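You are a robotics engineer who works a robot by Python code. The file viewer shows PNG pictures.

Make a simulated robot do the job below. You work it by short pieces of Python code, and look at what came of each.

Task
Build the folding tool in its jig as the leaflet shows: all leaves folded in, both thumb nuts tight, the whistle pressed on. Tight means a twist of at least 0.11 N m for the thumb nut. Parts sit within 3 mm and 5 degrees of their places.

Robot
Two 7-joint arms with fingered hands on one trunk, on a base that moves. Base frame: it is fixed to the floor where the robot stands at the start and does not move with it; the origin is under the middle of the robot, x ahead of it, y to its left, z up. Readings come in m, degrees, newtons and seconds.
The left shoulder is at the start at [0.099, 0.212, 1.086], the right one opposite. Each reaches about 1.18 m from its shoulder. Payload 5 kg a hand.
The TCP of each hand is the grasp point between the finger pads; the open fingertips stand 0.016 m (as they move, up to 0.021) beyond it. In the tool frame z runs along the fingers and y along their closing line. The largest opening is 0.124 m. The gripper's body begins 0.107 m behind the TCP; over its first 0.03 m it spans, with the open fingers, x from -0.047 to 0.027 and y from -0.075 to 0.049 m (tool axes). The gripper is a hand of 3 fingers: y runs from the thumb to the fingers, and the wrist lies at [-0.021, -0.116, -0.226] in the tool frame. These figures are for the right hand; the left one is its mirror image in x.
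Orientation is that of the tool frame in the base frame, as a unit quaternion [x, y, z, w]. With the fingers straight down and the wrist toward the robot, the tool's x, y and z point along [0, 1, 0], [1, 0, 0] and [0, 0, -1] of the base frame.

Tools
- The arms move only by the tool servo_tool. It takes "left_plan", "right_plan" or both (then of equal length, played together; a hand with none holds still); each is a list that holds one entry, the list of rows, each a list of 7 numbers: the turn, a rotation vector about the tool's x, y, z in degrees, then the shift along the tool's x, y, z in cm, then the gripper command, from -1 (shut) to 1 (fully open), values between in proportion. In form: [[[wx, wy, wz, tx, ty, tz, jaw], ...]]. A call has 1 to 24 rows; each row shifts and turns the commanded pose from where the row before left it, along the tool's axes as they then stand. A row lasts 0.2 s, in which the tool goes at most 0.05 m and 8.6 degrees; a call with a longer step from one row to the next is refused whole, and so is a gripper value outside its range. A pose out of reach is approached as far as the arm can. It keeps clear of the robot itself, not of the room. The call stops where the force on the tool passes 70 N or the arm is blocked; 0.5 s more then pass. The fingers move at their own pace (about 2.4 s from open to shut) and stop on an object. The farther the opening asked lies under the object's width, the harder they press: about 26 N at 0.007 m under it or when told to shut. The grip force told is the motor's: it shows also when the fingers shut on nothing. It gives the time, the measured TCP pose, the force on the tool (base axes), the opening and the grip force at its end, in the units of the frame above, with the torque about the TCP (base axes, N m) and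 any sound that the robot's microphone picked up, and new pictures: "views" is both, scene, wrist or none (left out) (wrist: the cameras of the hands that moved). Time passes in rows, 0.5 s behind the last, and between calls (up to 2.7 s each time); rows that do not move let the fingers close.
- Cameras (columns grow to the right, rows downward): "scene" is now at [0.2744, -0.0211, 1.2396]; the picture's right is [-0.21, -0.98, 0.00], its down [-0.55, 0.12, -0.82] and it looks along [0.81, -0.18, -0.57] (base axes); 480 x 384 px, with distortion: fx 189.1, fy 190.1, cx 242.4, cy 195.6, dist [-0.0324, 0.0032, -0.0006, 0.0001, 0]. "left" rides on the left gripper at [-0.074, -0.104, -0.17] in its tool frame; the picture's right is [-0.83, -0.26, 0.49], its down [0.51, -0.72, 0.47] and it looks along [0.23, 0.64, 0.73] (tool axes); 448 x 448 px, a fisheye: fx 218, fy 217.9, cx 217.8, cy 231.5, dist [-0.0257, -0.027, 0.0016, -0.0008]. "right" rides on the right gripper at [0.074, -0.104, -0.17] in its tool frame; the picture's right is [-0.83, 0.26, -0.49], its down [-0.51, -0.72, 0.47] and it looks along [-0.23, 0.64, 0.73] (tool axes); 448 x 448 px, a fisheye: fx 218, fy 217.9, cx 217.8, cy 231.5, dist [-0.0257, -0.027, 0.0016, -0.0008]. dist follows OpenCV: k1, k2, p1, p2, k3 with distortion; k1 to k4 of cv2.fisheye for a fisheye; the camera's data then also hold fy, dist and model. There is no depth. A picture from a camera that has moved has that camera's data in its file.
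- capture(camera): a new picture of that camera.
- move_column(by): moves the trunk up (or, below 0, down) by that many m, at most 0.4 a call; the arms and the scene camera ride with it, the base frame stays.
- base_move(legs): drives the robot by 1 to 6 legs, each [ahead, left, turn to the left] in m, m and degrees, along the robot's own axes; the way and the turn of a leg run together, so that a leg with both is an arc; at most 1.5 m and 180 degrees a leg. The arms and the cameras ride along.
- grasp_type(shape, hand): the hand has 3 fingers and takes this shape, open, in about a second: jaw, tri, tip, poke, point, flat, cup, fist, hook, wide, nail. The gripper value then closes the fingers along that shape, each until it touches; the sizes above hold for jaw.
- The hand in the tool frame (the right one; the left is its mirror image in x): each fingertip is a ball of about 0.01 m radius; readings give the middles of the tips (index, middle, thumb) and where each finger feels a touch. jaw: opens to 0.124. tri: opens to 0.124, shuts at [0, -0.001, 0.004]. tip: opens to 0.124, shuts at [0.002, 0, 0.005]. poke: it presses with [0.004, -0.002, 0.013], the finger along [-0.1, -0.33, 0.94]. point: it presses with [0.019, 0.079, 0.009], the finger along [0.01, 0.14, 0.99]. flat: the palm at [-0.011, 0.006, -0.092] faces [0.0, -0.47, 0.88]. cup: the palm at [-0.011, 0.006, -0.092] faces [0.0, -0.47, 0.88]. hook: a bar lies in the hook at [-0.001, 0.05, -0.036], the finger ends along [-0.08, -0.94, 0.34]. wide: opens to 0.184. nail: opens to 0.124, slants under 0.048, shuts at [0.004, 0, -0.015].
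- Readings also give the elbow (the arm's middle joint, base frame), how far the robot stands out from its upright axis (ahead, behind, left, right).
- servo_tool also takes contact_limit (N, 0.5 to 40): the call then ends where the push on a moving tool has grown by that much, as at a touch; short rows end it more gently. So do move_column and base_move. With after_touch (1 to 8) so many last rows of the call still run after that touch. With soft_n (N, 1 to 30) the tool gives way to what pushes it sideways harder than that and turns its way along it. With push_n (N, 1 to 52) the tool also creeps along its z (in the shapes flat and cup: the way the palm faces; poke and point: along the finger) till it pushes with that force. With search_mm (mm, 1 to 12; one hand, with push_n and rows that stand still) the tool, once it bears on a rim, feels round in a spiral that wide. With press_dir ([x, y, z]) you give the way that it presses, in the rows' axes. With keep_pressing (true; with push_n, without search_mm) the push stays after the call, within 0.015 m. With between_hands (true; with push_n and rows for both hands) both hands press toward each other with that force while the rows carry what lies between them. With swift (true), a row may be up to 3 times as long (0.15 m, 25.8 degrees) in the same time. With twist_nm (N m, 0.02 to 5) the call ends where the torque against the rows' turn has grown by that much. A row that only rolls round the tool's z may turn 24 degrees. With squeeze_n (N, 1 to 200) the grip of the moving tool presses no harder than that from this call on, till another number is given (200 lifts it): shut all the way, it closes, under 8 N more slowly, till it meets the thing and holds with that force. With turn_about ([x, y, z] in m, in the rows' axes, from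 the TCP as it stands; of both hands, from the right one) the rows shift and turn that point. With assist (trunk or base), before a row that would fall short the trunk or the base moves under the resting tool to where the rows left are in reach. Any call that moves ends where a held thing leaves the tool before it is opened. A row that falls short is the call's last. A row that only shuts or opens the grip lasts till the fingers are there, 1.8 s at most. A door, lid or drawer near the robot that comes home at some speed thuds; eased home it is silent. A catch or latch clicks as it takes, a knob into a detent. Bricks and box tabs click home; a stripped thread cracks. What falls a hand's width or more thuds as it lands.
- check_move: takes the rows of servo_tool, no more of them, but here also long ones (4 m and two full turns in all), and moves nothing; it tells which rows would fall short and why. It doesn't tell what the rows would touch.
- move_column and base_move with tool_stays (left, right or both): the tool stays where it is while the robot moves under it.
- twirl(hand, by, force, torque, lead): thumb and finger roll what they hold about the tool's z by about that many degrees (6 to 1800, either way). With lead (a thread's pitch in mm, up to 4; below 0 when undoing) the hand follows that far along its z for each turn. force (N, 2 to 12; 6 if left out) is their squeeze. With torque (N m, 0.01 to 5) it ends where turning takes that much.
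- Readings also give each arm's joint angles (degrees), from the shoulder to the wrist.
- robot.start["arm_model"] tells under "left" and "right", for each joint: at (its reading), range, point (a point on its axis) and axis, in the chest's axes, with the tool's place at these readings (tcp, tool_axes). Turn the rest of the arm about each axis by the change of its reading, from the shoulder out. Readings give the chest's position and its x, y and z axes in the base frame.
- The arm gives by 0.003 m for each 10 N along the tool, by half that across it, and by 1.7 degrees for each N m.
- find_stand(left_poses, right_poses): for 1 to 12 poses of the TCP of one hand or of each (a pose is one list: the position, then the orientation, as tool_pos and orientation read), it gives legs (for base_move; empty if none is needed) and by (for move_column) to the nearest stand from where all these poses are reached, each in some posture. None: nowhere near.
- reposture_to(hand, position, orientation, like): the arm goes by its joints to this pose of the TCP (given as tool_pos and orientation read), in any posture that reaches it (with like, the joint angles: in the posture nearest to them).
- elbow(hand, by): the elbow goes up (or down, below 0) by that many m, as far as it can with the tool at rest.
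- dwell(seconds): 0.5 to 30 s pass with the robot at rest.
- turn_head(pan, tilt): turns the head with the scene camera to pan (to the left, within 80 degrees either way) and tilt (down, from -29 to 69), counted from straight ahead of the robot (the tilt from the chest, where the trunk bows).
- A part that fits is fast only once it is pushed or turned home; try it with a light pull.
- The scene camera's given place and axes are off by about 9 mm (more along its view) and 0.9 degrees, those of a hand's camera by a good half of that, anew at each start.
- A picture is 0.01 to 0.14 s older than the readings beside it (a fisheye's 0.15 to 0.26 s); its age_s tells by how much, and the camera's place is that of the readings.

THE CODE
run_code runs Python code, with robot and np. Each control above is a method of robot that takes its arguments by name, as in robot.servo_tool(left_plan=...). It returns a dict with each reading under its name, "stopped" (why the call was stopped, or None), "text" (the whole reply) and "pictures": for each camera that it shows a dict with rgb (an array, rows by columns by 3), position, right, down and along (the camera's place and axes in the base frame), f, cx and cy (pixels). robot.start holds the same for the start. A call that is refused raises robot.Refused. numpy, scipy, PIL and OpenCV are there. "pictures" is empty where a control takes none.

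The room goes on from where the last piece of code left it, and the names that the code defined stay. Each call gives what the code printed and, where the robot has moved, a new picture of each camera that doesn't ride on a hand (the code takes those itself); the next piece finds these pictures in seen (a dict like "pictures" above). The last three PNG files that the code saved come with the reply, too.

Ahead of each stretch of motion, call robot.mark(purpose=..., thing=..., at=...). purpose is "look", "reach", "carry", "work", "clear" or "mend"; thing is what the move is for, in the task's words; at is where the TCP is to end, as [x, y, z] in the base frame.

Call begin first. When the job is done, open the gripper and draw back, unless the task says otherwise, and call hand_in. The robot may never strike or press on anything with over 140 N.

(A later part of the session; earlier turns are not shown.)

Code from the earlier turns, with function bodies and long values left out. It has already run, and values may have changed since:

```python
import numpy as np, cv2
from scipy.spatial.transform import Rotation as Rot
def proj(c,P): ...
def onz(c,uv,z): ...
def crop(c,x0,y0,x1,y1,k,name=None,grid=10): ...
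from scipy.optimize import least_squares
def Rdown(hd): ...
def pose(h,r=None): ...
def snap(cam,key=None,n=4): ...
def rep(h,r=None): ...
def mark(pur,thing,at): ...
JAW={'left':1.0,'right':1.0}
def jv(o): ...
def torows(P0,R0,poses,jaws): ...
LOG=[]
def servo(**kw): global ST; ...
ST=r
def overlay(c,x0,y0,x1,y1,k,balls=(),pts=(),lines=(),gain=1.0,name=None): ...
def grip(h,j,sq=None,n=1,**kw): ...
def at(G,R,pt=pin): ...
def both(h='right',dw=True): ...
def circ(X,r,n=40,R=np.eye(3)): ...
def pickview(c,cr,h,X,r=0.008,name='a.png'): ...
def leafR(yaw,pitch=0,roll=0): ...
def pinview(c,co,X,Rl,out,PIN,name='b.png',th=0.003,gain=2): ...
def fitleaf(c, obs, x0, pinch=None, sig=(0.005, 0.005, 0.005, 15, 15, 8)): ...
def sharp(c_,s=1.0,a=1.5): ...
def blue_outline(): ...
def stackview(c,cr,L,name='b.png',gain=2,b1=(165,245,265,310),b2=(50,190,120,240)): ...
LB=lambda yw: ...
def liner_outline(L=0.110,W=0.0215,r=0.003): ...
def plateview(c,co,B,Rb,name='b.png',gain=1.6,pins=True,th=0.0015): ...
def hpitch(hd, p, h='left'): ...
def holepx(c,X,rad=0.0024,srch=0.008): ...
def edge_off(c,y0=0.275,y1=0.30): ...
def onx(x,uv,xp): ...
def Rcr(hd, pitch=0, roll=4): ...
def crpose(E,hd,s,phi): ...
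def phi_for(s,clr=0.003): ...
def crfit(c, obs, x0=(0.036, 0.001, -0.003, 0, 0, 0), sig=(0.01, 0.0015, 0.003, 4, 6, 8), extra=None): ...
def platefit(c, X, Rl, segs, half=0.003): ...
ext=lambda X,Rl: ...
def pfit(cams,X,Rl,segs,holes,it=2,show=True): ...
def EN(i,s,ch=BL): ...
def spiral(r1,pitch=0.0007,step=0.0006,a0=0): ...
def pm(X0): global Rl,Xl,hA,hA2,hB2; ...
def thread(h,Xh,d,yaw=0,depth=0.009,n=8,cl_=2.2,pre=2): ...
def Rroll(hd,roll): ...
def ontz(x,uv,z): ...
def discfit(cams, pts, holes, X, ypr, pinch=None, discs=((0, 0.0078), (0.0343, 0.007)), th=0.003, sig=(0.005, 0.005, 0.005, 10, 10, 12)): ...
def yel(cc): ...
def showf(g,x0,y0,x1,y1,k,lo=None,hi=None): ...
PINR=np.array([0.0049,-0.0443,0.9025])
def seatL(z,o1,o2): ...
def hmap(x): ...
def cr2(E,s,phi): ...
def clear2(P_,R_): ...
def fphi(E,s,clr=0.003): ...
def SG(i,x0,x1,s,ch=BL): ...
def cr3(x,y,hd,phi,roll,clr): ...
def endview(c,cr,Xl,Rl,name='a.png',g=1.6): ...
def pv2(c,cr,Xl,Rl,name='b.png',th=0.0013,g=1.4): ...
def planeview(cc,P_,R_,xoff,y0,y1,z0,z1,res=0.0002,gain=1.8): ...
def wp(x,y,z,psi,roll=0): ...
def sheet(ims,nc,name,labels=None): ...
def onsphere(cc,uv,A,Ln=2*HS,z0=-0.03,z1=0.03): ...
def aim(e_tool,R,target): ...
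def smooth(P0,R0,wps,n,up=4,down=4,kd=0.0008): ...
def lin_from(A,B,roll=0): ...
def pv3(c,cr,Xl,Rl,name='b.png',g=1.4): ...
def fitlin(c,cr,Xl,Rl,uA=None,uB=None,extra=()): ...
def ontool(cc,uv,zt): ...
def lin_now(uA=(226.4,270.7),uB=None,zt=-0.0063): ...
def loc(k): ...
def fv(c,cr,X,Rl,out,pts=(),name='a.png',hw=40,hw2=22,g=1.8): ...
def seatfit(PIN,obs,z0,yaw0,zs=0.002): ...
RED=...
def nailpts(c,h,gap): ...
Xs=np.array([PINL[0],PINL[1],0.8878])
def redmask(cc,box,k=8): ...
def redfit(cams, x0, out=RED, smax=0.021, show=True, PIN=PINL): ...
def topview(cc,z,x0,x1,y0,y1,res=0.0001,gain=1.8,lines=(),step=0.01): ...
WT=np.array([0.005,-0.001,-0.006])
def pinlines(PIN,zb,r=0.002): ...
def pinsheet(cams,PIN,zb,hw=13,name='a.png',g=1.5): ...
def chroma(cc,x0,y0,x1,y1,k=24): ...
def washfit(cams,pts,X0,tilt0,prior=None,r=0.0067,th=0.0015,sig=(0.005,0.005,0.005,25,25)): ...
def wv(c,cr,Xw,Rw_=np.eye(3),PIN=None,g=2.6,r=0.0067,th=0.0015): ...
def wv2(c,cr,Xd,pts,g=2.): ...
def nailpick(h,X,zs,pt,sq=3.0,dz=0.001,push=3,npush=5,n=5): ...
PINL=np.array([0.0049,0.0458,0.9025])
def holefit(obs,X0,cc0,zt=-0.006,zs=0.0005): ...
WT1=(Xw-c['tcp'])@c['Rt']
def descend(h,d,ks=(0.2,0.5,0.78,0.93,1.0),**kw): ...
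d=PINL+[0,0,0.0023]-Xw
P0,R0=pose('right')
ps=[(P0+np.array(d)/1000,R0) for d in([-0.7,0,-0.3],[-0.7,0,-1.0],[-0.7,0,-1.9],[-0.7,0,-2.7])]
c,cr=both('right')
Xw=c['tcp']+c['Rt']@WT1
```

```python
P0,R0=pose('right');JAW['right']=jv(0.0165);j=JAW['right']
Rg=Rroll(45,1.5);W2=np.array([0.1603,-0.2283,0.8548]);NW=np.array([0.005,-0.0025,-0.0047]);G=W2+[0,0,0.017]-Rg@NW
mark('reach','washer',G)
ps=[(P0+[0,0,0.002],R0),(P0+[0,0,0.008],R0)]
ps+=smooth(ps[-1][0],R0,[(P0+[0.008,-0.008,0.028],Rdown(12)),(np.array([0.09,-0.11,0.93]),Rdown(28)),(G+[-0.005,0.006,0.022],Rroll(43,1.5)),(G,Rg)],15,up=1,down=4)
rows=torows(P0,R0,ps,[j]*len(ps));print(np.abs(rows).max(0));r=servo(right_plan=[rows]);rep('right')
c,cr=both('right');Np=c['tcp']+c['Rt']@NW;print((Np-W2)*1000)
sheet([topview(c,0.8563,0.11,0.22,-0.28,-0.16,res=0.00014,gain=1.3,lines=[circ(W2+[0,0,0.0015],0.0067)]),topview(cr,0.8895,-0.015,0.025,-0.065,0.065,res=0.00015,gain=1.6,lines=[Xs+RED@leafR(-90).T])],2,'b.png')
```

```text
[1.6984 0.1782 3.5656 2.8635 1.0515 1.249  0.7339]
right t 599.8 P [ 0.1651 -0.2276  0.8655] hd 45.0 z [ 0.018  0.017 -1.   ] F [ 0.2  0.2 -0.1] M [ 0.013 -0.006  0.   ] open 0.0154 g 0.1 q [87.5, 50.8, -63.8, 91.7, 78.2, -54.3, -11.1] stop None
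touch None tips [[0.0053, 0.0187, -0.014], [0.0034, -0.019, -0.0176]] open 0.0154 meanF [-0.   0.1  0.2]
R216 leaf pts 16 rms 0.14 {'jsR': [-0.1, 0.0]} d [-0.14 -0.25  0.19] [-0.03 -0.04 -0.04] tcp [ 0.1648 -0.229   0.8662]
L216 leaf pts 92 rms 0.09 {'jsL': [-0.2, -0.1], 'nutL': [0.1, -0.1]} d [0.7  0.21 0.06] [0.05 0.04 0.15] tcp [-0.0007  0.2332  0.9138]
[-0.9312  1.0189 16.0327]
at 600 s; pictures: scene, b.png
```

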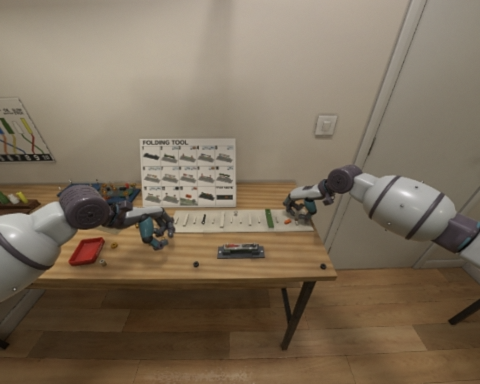

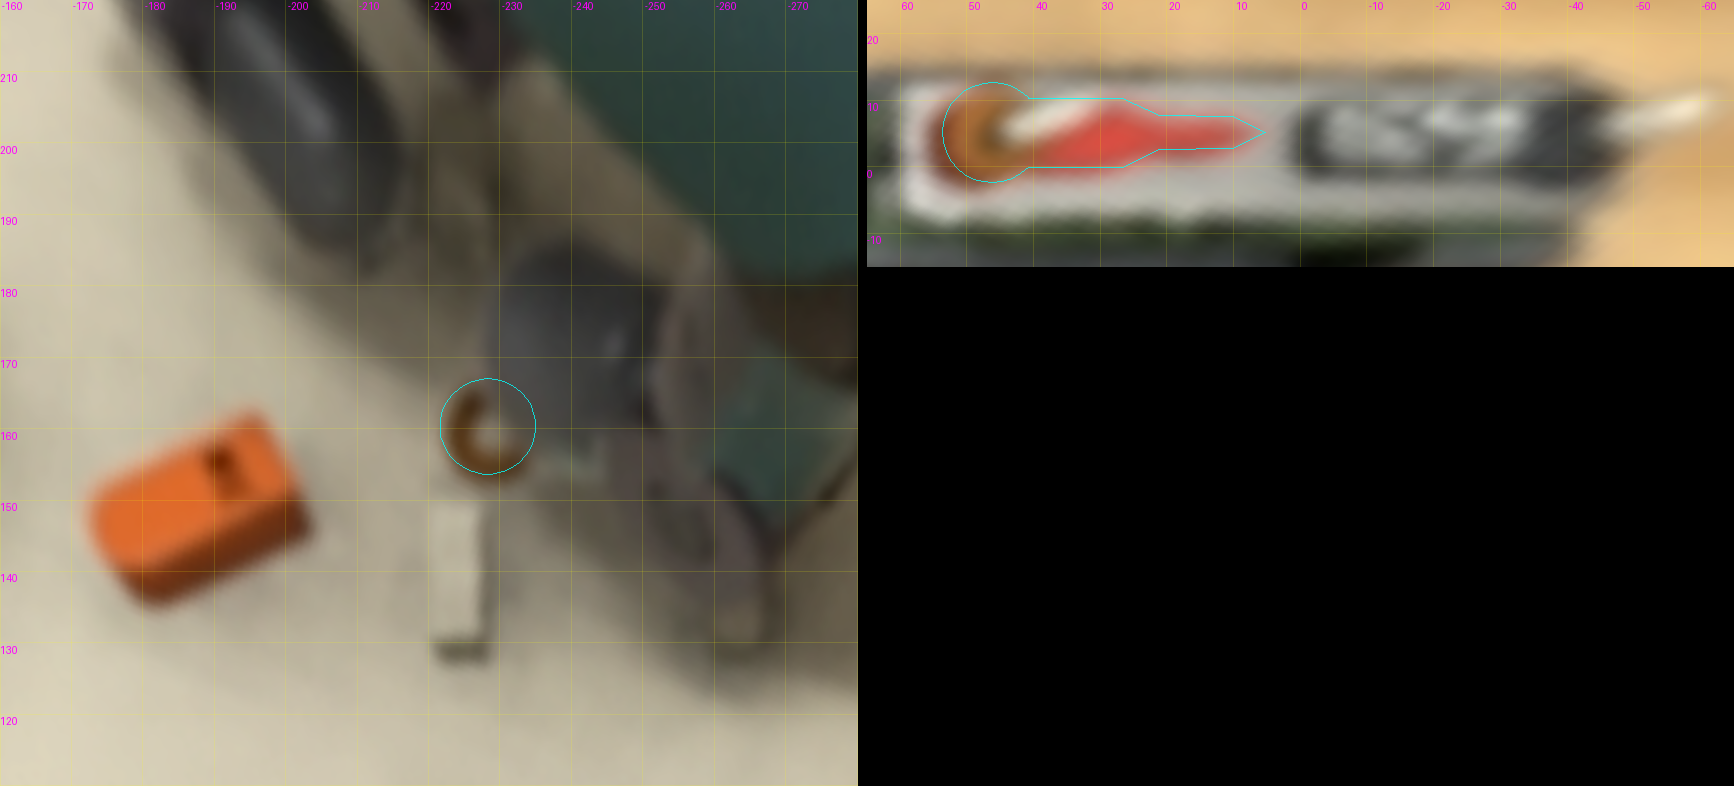

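```python
W2=np.array([0.1592,-0.2287,0.8548]);d=W2+[0,0,0.001]-Np;print(d*1000);mark('reach','washer',pose('right')[0]+d)
descend('right',d,ks=(0.15,0.4,0.65,0.87,1.0),contact_limit=3)
grip('right',JAW['right'],n=5,push_n=3.5)
c,cr=both('right',dw=False);Np=c['tcp']+c['Rt']@NW;print((Np-W2)*1000)
pickview(c,cr,'right',W2+[0,0,0.0015],r=0.0067)
```

```text
[ -0.1688  -1.4189 -15.0327]
right t 601.8 P [ 0.1652 -0.2308  0.8527] hd 44.9 z [ 0.022  0.016 -1.   ] F [0.2 0.1 1.4] M [-0.003  0.063  0.01 ] open 0.0155 g 0.0 q [86.4, 50.6, -63.9, 91.0, 77.8, -53.3, -11.7] stop None
right t 603.0 P [ 0.165  -0.2308  0.853 ] hd 44.9 z [ 0.021  0.012 -1.   ] F [0.5 0.9 3.6] M [-0.081  0.097  0.   ] open 0.0162 g 0.0 q [86.5, 50.6, -63.9, 91.0, 77.7, -53.5, -11.6] stop None
   tips [[0.0053, 0.0187, -0.014], [-0.012, -0.0041, -0.0573], [0.0029, -0.0192, -0.0164]] ['right_touch: [-, -, [-0.0025, -0.038, -0.0108]]']
touch [None, None, [-0.0025, -0.038, -0.0108]] tips [[0.0053, 0.0187, -0.014], [0.0029, -0.0192, -0.0164]] open 0.0162 meanF [-0.3  0.1  3.9]
R217 leaf pts 12 rms 0.11 {'jsR': [-0.1, -0.0]} d [-0.3  -0.24 -0.26] [-0.06  0.07 -0.02] tcp [ 0.1652 -0.2307  0.8528]
L217 leaf pts 92 rms 0.09 {'jsL': [-0.2, -0.2], 'nutL': [0.1, -0.0]} d [0.67 0.19 0.11] [0.04 0.04 0.14] tcp [-0.001   0.2333  0.9139]
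[ 0.623  -0.2976  2.5694]
at 603 s; pictures: scene, a.png
```

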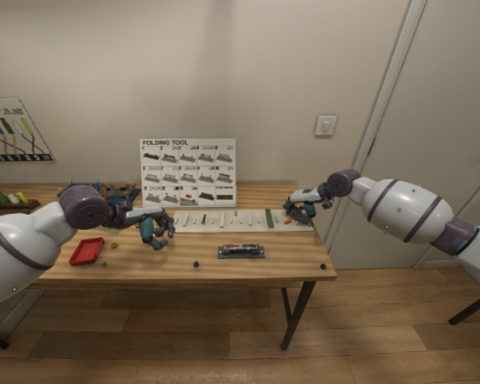

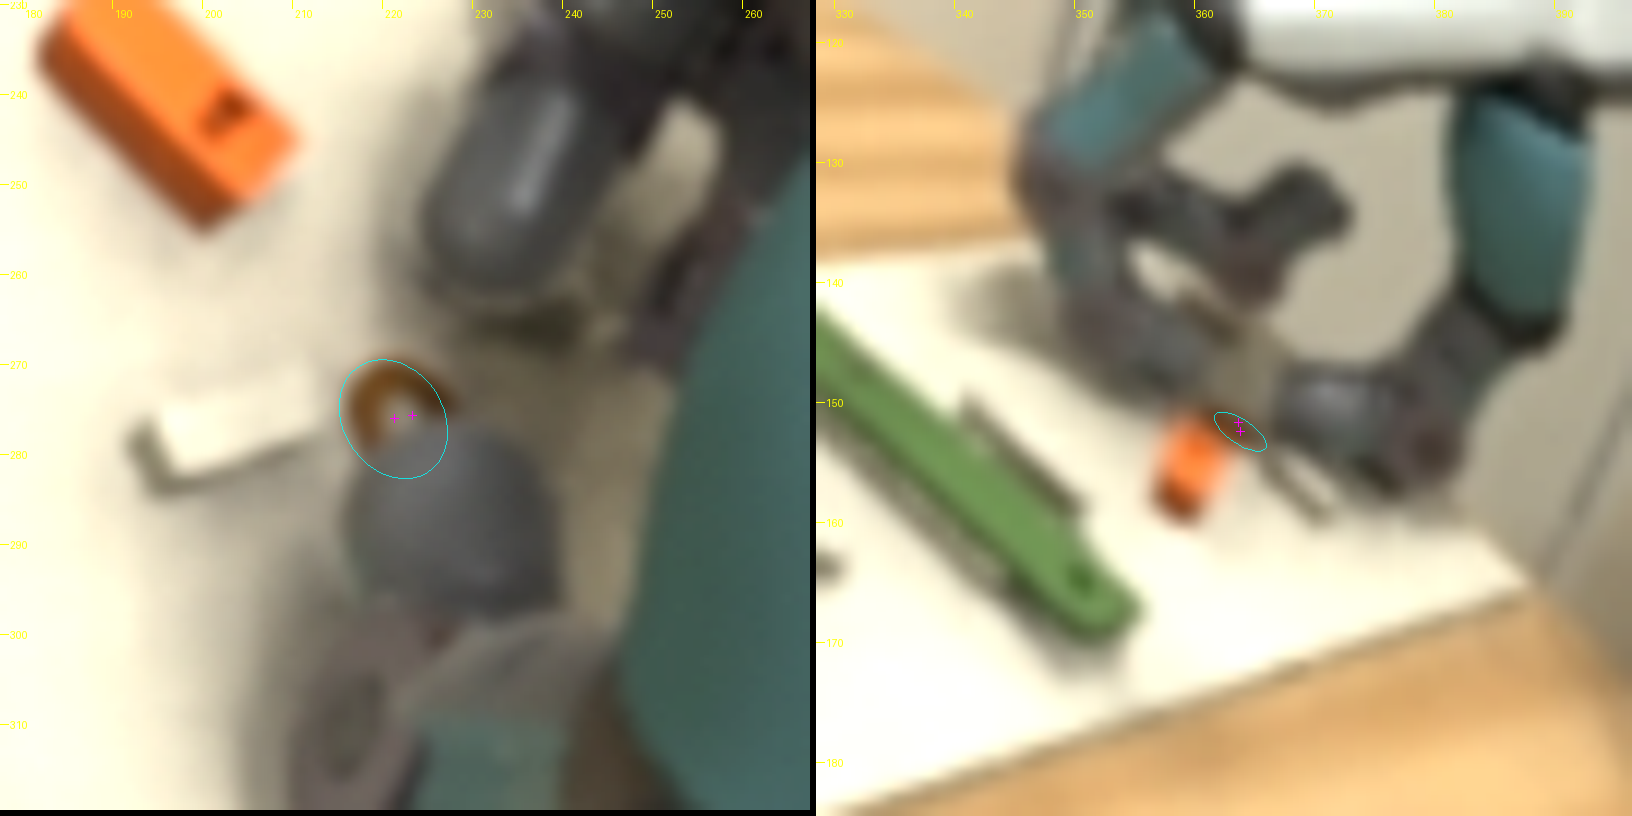

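```python
Xa=onz(c,(221.7,275.6),0.8558);print(Xa)
W2=np.array([0.1596,-0.2287,0.8548]);TB=np.array([0.0035,-0.0191,-0.0057]);P0,R0=pose('right');B=c['tcp']+c['Rt']@TB;d=W2-B;print(d*1000)
ps=[(P0+[0,0,0.0013],R0)]+[(P0+d*[k,k,0]+[0,0,z],R0) for k,z in((0.3,0.0016),(0.7,0.0014),(1,0.0005),(1,-0.0005),(1,-0.0012),(1,-0.0018))]
mark('work','washer',ps[-1][0]);r=servo(right_plan=[torows(P0,R0,ps,[JAW['right']]*len(ps))]);rep('right')
c,cr=both('right');B=c['tcp']+c['Rt']@TB;print((B-W2)*1000)
pickview(c,cr,'right',W2+[0,0,0.0015],r=0.0067)
```

```text
[ 0.1602 -0.2284  0.8558]
[10.4827 13.0947 -3.2263]
right t 604.7 P [ 0.1757 -0.2182  0.8515] hd 45.0 z [ 0.02   0.016 -1.   ] F [ 0.3 -0.5  1.8] M [0.009 0.004 0.02 ] open 0.0171 g 0.0 q [86.8, 48.6, -63.9, 89.4, 77.0, -53.6, -11.4] stop None
touch [None, None, [0.002, -0.019, -0.0053]] tips [[0.0053, 0.0187, -0.014], [0.003, -0.0189, -0.0169]] open 0.0168 meanF [-0.2 -0.   1.9]
R218 leaf pts 15 rms 0.13 {'jsR': [-0.0, -0.0]} d [ 0.03  0.42 -0.1 ] [-0.1   0.02 -0.02] tcp [ 0.1756 -0.2183  0.8504]
L218 leaf pts 92 rms 0.09 {'jsL': [-0.1, -0.2], 'nutL': [0.1, -0.1]} d [0.68 0.1  0.17] [0.05 0.05 0.14] tcp [-0.0009  0.2332  0.9139]
[-0.0813 -0.6802  0.8043]
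at 605 s; pictures: scene, a.png
```

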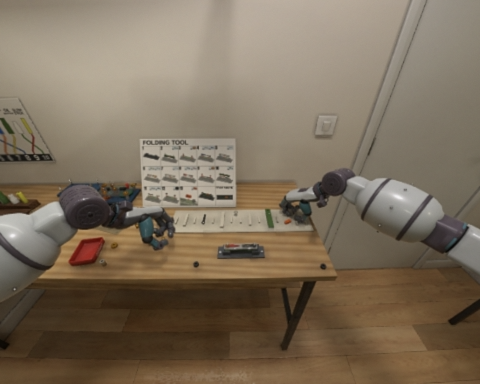

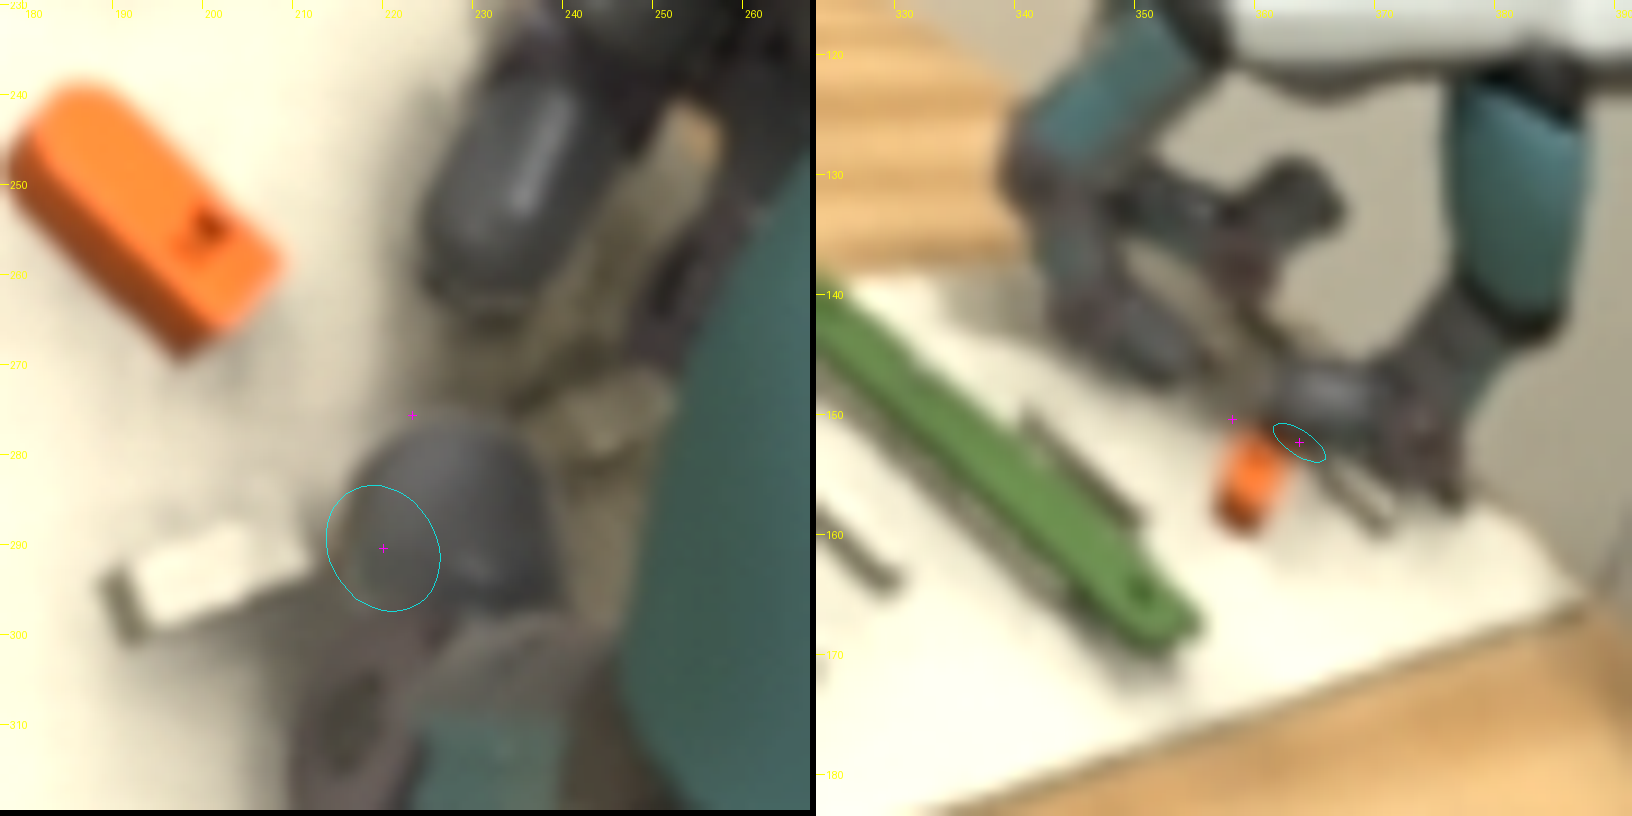

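```python
P0,R0=pose('right');B0=P0+R0@TB;D_=np.array([0.017,0.019,0]);ps=[]
for k in(0.04,0.15,0.33,0.53,0.73,0.9,1):
    R_=Rot.from_euler('z',5*k,degrees=True).as_matrix()@R0;ps.append(at(B0+D_*k,R_,TB))
mark('work','washer',ps[-1][0]);r=servo(right_plan=[torows(P0,R0,ps,[JAW['right']]*len(ps))],push_n=2);rep('right');print(r.get('right_touch'))
P0,R0=pose('right');B1=P0+R0@TB;G=B1-R0@NW;d=G-P0;d[2]=0
ps=[(P0+[0,0,0.002],R0),(P0+d*0.1+[0,0,0.004],R0),(P0+d*0.5+[0,0,0.005],R0),(P0+d*0.9+[0,0,0.005],R0),(P0+d+[0,0,0.0045],R0)]
mark('reach','washer',ps[-1][0]);r=servo(right_plan=[torows(P0,R0,ps,[JAW['right']]*len(ps))]);rep('right')
c,cr=both('right');Np=c['tcp']+c['Rt']@NW;W2=W2+D_;print((Np-W2)*1000)
wv2(c,cr,W2+[0,0,0.00075],[Np],g=1.5)
```

```text
right t 607.1 P [ 0.1914 -0.1976  0.8516] hd 49.9 z [ 0.011  0.018 -1.   ] F [-0.7 -0.5  0.7] M [-0.028  0.043 -0.01 ] open 0.0164 g 0.0 q [88.1, 45.0, -63.7, 84.8, 80.8, -55.7, -18.7] stop None
[None, None, [0.0033, -0.0193, -0.0048]]
right t 608.5 P [ 0.18   -0.2106  0.8553] hd 49.8 z [ 0.013  0.016 -1.   ] F [-0.4  0.4  0.5] M [0. 0. 0.] open 0.0171 g 0.0 q [87.4, 47.0, -63.0, 86.7, 81.4, -55.8, -18.8] stop None
touch None tips [[0.0053, 0.0187, -0.014], [0.0033, -0.0191, -0.0167]] open 0.0171 meanF [-0.6  0.2 -0. ]
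R219 leaf pts 16 rms 0.13 {'jsR': [-0.1, 0.0]} d [ 0.12 -0.79 -0.73] [-0.14  0.   -0.04] tcp [ 0.1812 -0.2118  0.8554]
L219 leaf pts 92 rms 0.09 {'jsL': [-0.2, -0.1], 'nutL': [0.1, -0.2]} d [0.64 0.09 0.06] [0.06 0.03 0.15] tcp [-0.0007  0.2331  0.9138]
[-0.8529 -0.8868  5.2047]
at 609 s; pictures: scene, a.png
```

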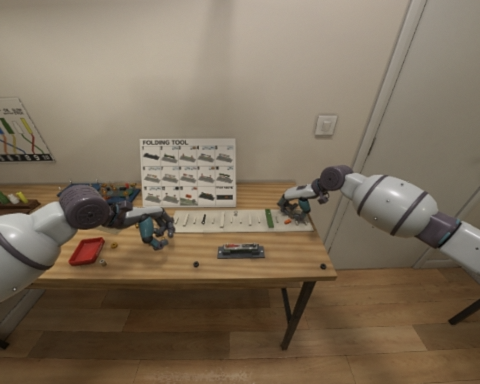

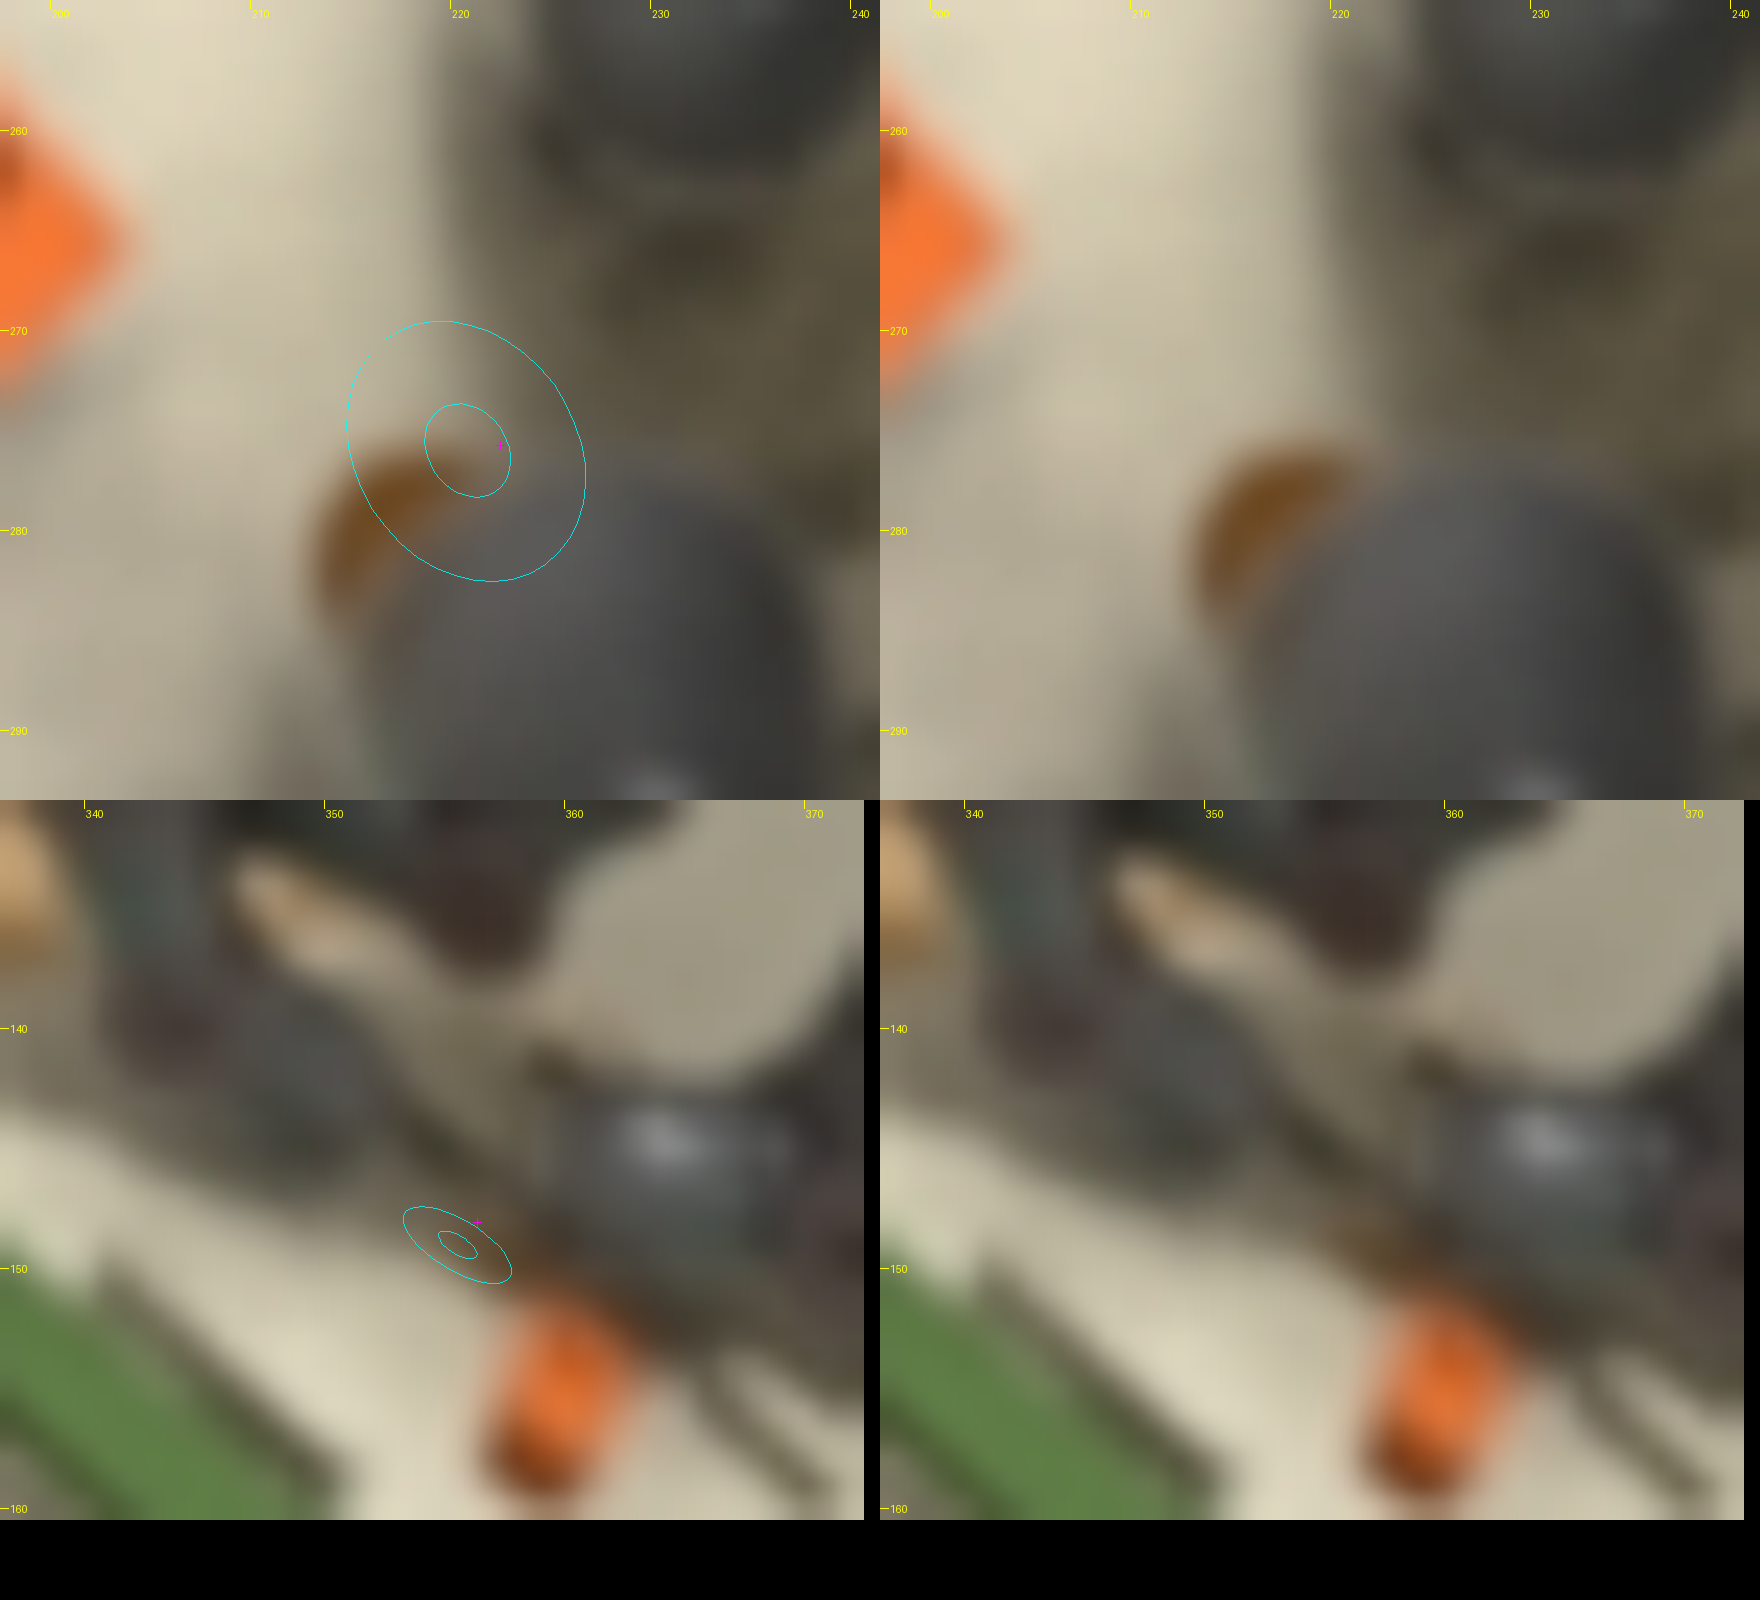

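```python
pts=[(0,uv,0.3,'e') for uv in[(213.2,282),(214.4,278),(217,275.9),(220,275.9),(213.8,285)]]
Xd,_=washfit([c,cr],pts,W2+[-0.004,-0.005,0.0007],[0,0],sig=(0.005,0.005,0.0002,1,1));W2=np.r_[Xd[:2],0.8548]
Rg=Rroll(46,1.5);P0,R0=pose('right');off=c['tcp']-P0;NW2=np.array([0.005,-0.003,-0.0047]);G=W2+[0,0,0.001]-Rg@NW2-off;mark('reach','washer',G)
Rm=Rroll(47.5,1.5);ps=[at(P0+R0@NW2+(G+Rg@NW2-P0-R0@NW2)*[a,a,b],R_,NW2) for a,b,R_ in((0.35,0.05,Rroll(48.5,1.5)),(0.85,0.2,Rroll(46.5,1.5)),(1,0.6,Rg),(1,1,Rg))]
r=servo(right_plan=[torows(P0,R0,ps,[JAW['right']]*len(ps))]);rep('right')
grip('right',JAW['right'],n=5,push_n=3.5)
c,cr=both('right',dw=False);Np=c['tcp']+c['Rt']@NW2;print((Np-W2)*1000)
wv2(c,cr,W2+[0,0,0.00075],[Np],g=1.5)
```

```text
fit [ 173.  -215.5  855.5    0.    -0. ] sd [0.3 0.2 0.2 1.  1. ] res [-0.3 -0.3  0.5 -0.2  0.3]
right t 610.1 P [ 0.1799 -0.2146  0.8504] hd 46.2 z [ 0.023  0.026 -0.999] F [ 1.   0.4 -0.1] M [ 0.037  0.015 -0.02 ] open 0.0171 g 0.2 q [86.4, 47.9, -63.0, 88.2, 78.4, -54.0, -13.9] stop None
right t 611.4 P [ 0.1797 -0.2146  0.8502] hd 46.2 z [ 0.023  0.026 -0.999] F [-1.5  0.2  4.9] M [0.011 0.026 0.01 ] open 0.0165 g 0.0 q [86.4, 47.9, -62.9, 88.1, 78.3, -54.0, -14.0] stop None
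   tips [[0.0049, 0.0182, -0.0145], [-0.012, -0.0041, -0.0573], [0.0031, -0.0195, -0.0163]] ['right_touch: [[0.0105, 0.0122, -0.0046], -, [0.0029, -0.0193, -0.0058]]']
touch [[0.0105, 0.0122, -0.0046], None, [0.0029, -0.0193, -0.0058]] tips [[0.0049, 0.0182, -0.0145], [0.0031, -0.0195, -0.0163]] open 0.0165 meanF [-0.  -0.5  2.7]
R220 leaf pts 14 rms 0.1 {'jsR': [-0.1, 0.0]} d [-0.08 -0.3  -0.67] [-0.13  0.07 -0.03] tcp [ 0.1797 -0.2158  0.8495]
L220 leaf pts 92 rms 0.09 {'jsL': [-0.3, -0.3], 'nutL': [0.0, -0.0]} d [ 1.16 -0.07 -0.2 ] [0.03 0.04 0.07] tcp [-0.0011  0.2333  0.9141]
[ 0.8742  0.8553 -0.7417]
at 611 s; pictures: scene, a.png
```

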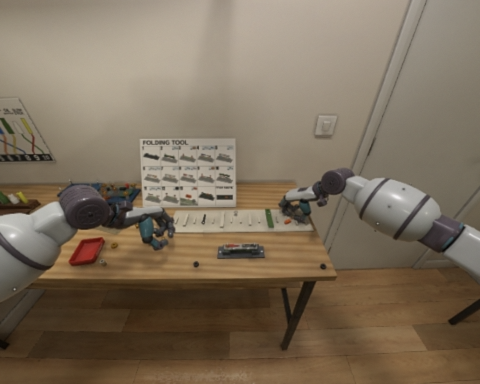

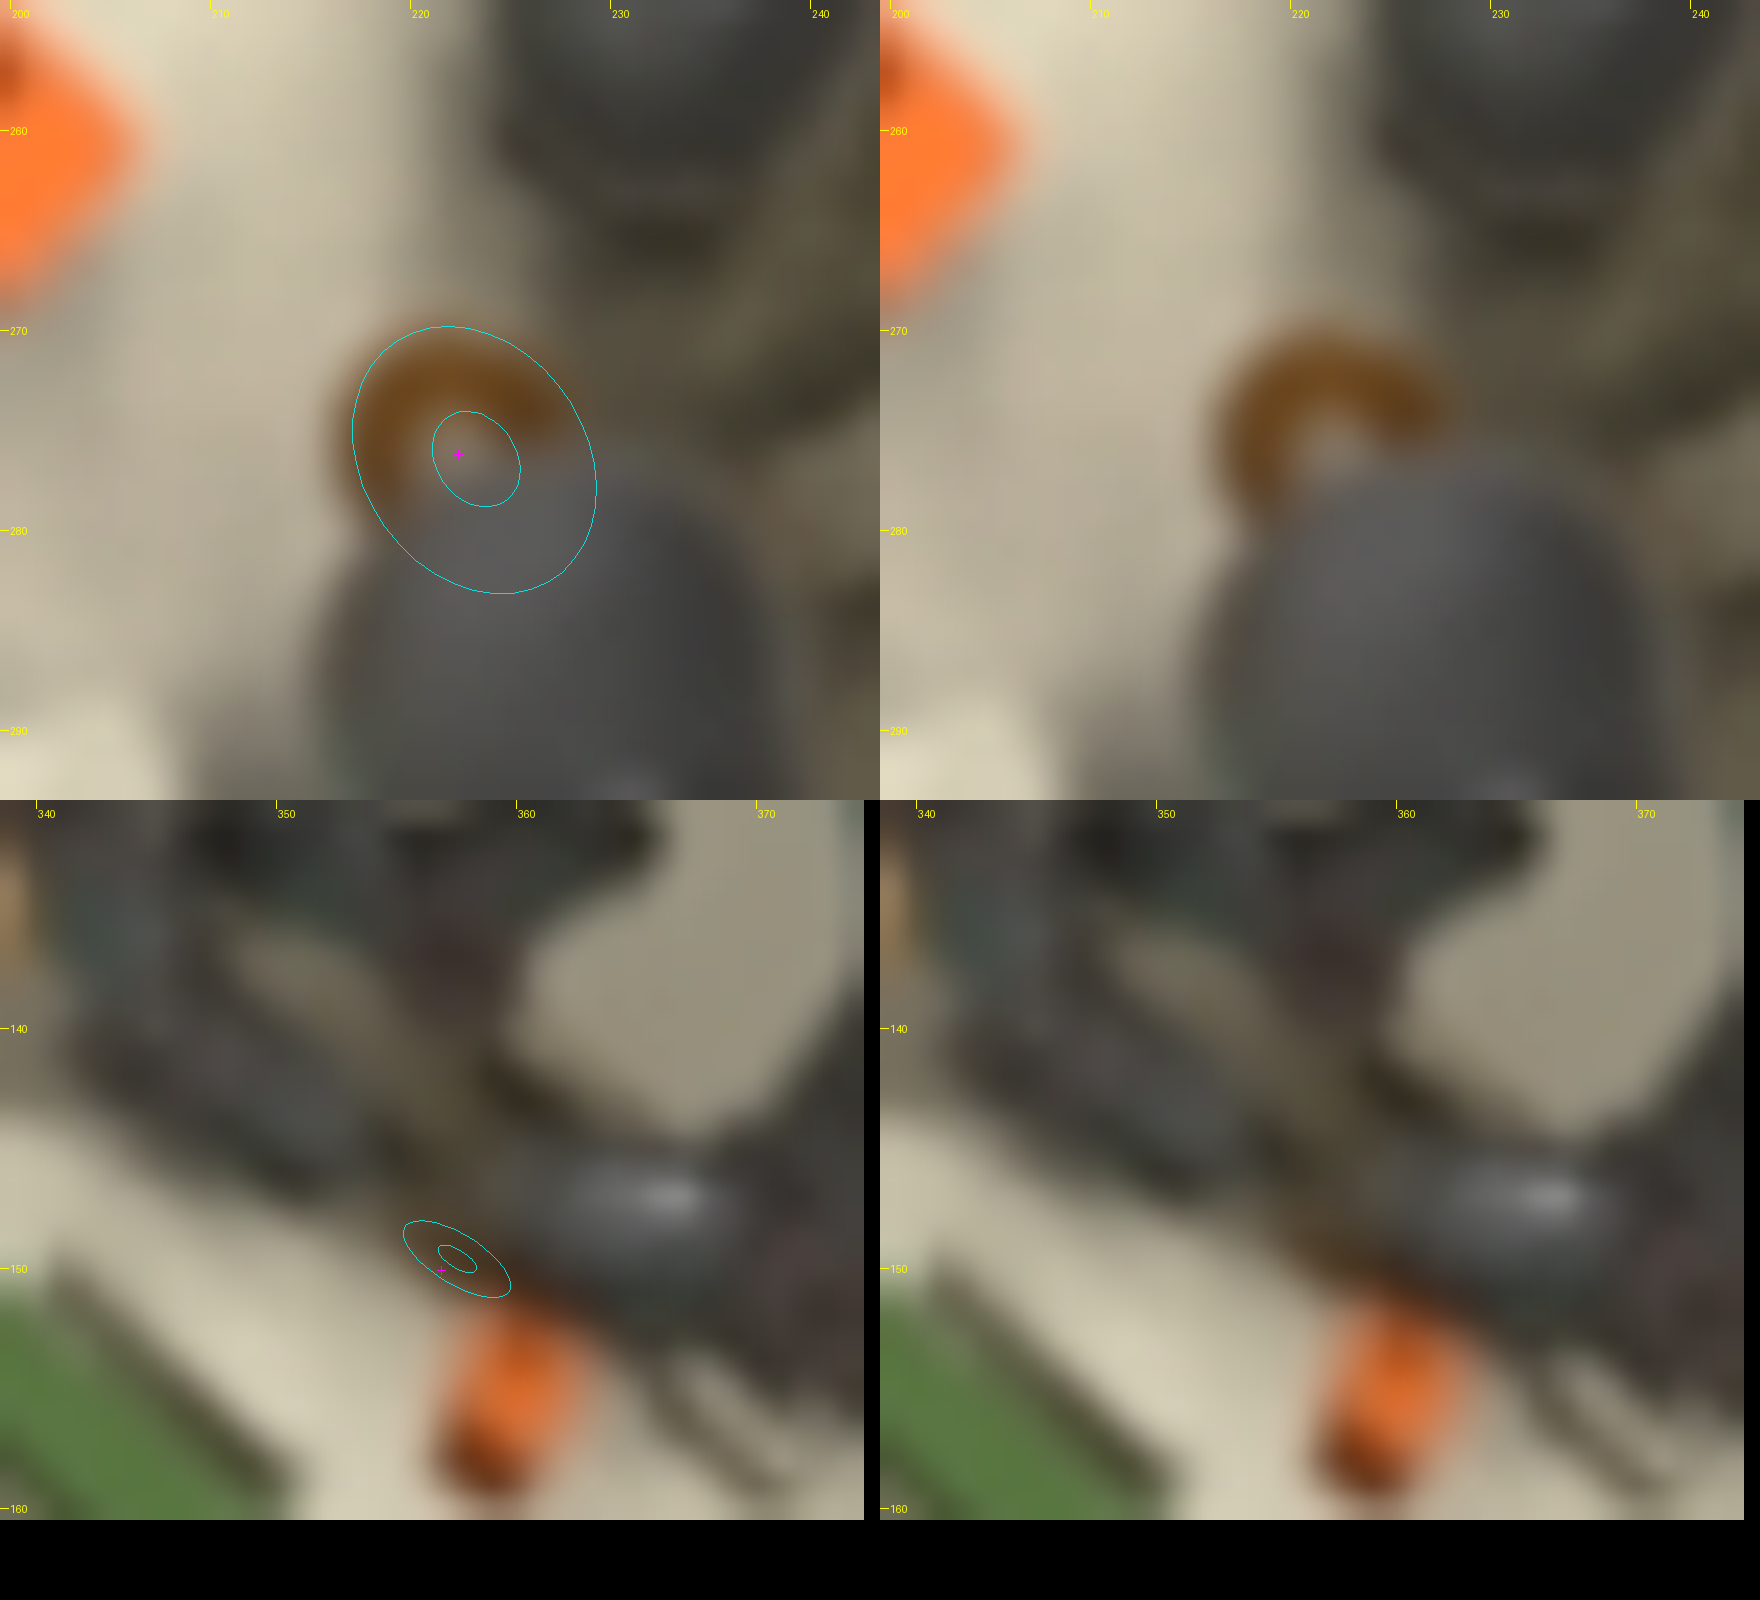

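```python
grip('right',-1,3.0,push_n=3.5)
if 0.003<ST['right_opening']<0.009:
    P0,R0=pose('right');Rp=Rroll(12,1.5);G=PINR+[0,0,0.010]-Rp@WT;mark('carry','washer',G)
    ps=[(P0+[0,0,s],R0) for s in(0.003,0.009,0.017)]
    ps+=smooth(ps[-1][0],R0,[(P0+[-0.008,0.006,0.05],Rroll(44,1.5)),(np.array([0.08,-0.11,0.93]),Rroll(26,1.5)),(G+[0.005,-0.004,0.014],Rroll(13,1.5)),(G,Rp)],14,up=1,down=5)
    rows=torows(P0,R0,ps,[-1]*len(ps));print(np.abs(rows).max(0))
    r=servo(right_plan=[rows]);rep('right')
c,cr=both('right')
Xw=c['tcp']+c['Rt']@WT;print((Xw-PINR)*1000)
wv(c,cr,Xw,PIN=PINR,g=2.2)
```

```text
right t 612.1 P [ 0.1796 -0.2143  0.8491] hd 46.2 z [ 0.023  0.026 -0.999] F [-0.1  0.4  3.7] M [0.004 0.045 0.03 ] open 0.0065 g 0.0 q [86.4, 47.9, -62.9, 88.1, 78.3, -54.0, -14.0] stop None
   tips [[0.0062, 0.0108, -0.0151], [-0.012, -0.0041, -0.0573], [0.0034, -0.0131, -0.0168]] ['right_touch: [[0.0111, 0.0048, -0.0056], -, [0.0031, -0.0141, -0.0061]]']
[0.3322 0.1125 3.9881 2.5498 1.1101 2.2858 1.    ]
right t 616.0 P [ 0.0075 -0.0504  0.9069] hd 12.2 z [ 0.026  0.006 -1.   ] F [0.2 0.9 0.5] M [ 0.004 -0.009 -0.01 ] open 0.0 g 2.7 q [84.8, 42.1, -66.8, 124.8, 36.0, -84.4, 60.7] stop None
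touch None tips [[0.0075, 0.0061, -0.0138], [0.0036, -0.0103, -0.0157]] open 0.0 meanF [ 0.3 -0.2  0. ]
R221 leaf pts 65 rms 0.12 {'jsL': [0.1, -0.2], 'nutL': [-0.0, -0.1]} d [0.48 0.34 0.18] [0.01 0.17 0.07] tcp [ 0.0081 -0.0506  0.9057]
L221 leaf pts 92 rms 0.09 {'jsL': [-0.2, -0.2], 'nutL': [0.1, -0.1]} d [ 1.16 -0.16 -0.17] [0.03 0.05 0.07] tcp [-0.0007  0.2333  0.9139]
[ 1.0589 -1.6711  9.1995]
at 617 s; pictures: scene, a.png
```

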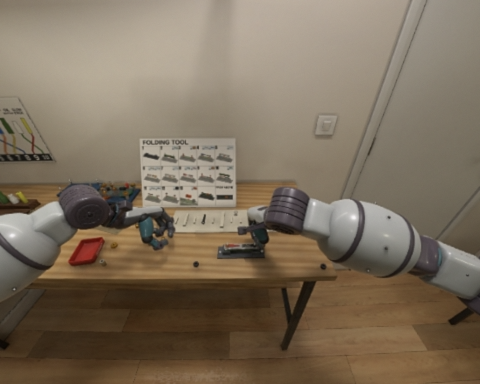

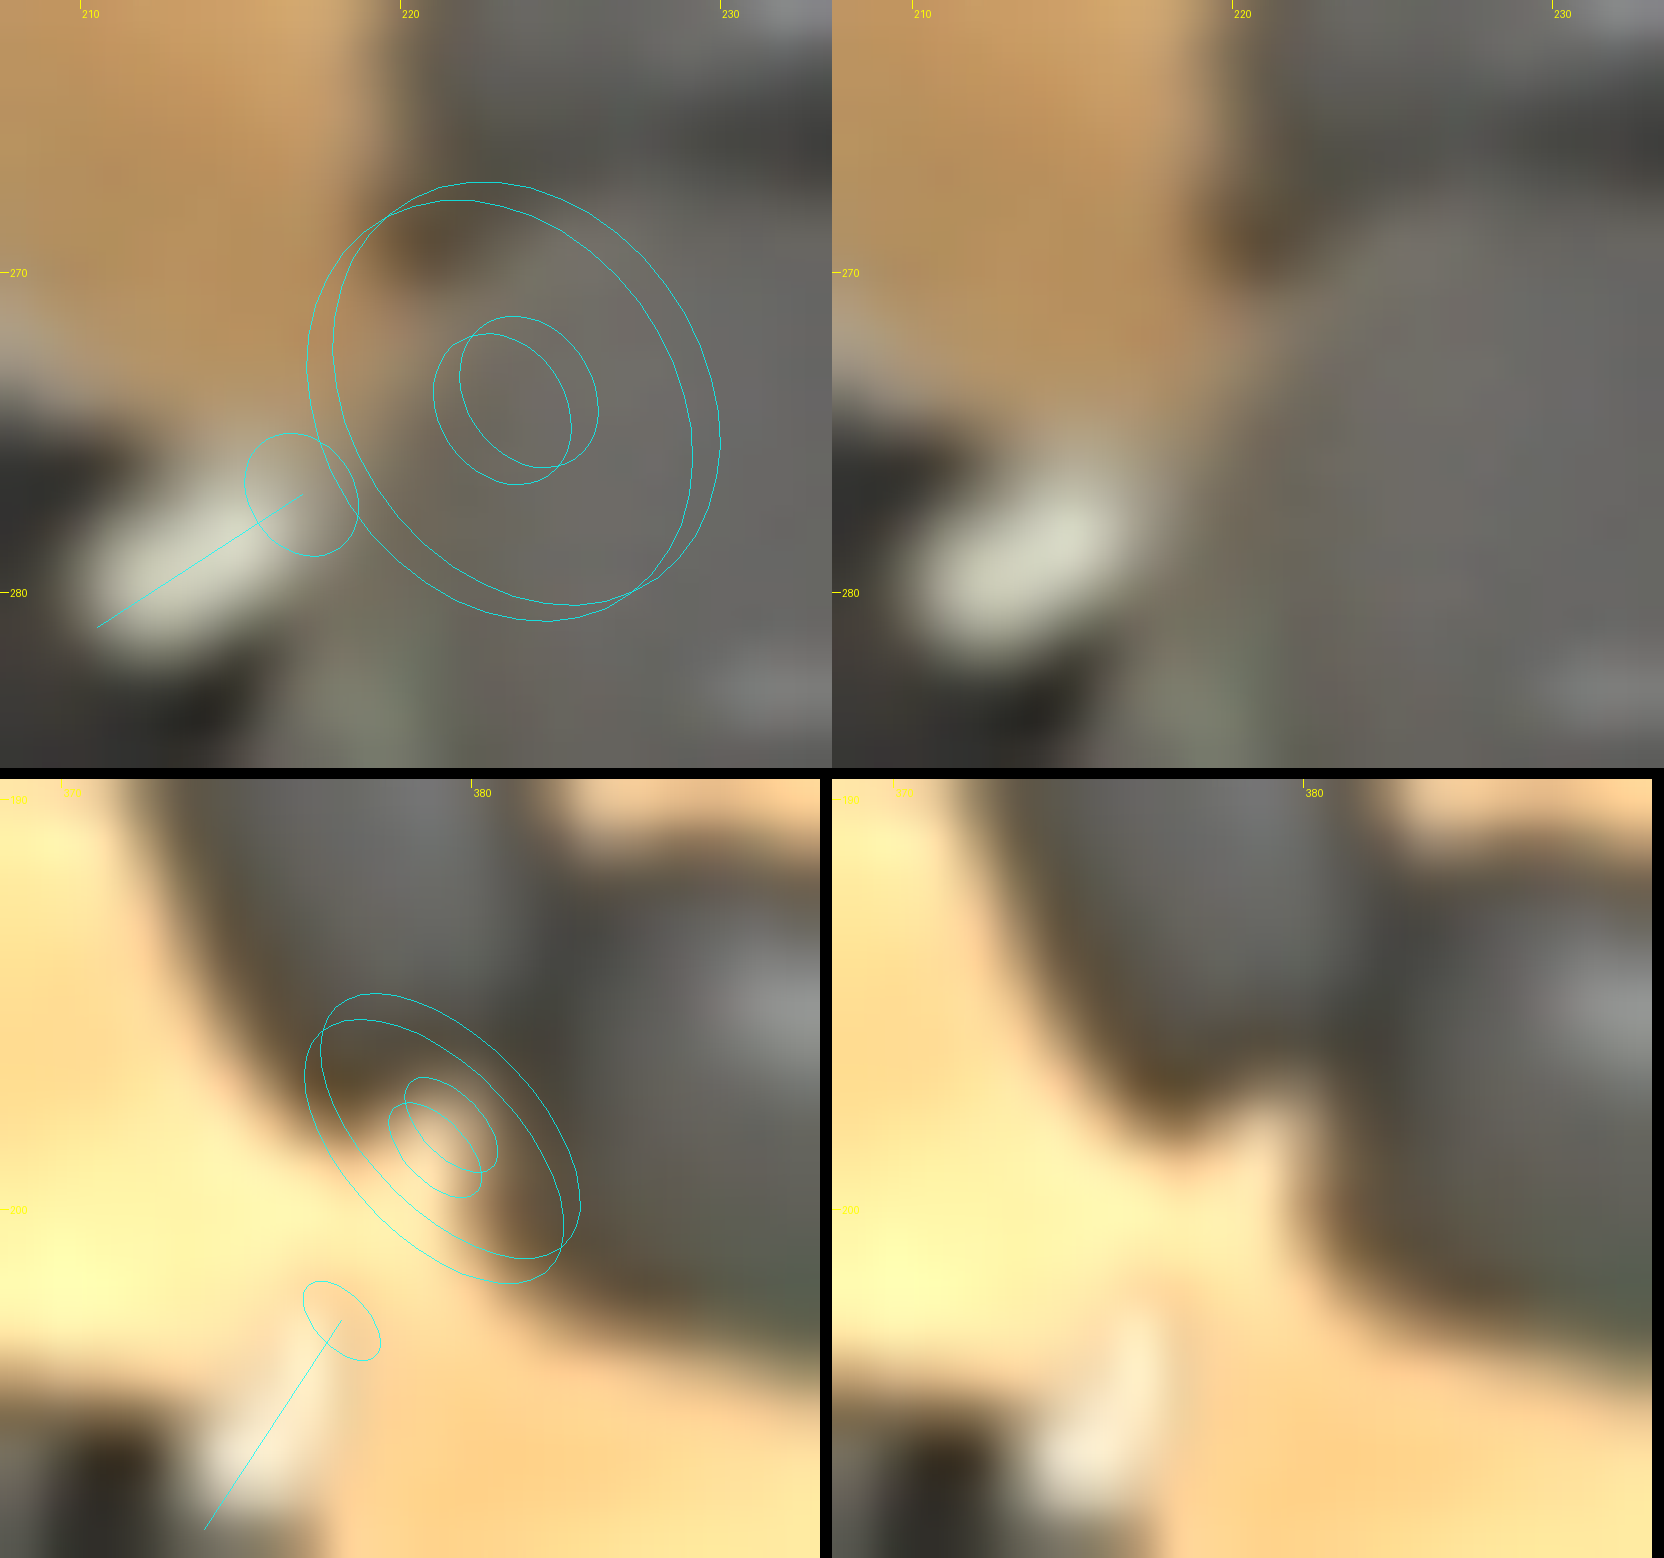

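```python
for kw,r_ in LOG[-2:]: print([l for l in r_['text'].split('\n')[:4]])
sc_=snap('scene')
u=proj(cr,W2).astype(int);print(proj(c,W2),u)
sheet([overlay(cr,u[0]-30,u[1]-25,u[0]+30,u[1]+25,15,lines=[circ(W2+[0,0,0.001],0.0067)],gain=1.2),crop(sc_,250,195,330,255,12)],2,'a.png')
```

```text
['t: 612.1', 'left_tool_pos: [0.7132, 0.2382, 0.9145]', 'left_orientation: [0.827, 0.513, -0.222, 0.062]', 'left_contact_force: [0.1, 0.1, -0.2]']
['t: 616.0', 'left_tool_pos: [0.7134, 0.2381, 0.9145]', 'left_orientation: [0.827, 0.513, -0.222, 0.062]', 'left_contact_force: [0.2, -0.8, -0.1]']
[310.7599 273.4693] [357 150]
at 617 s; pictures: a.png
```

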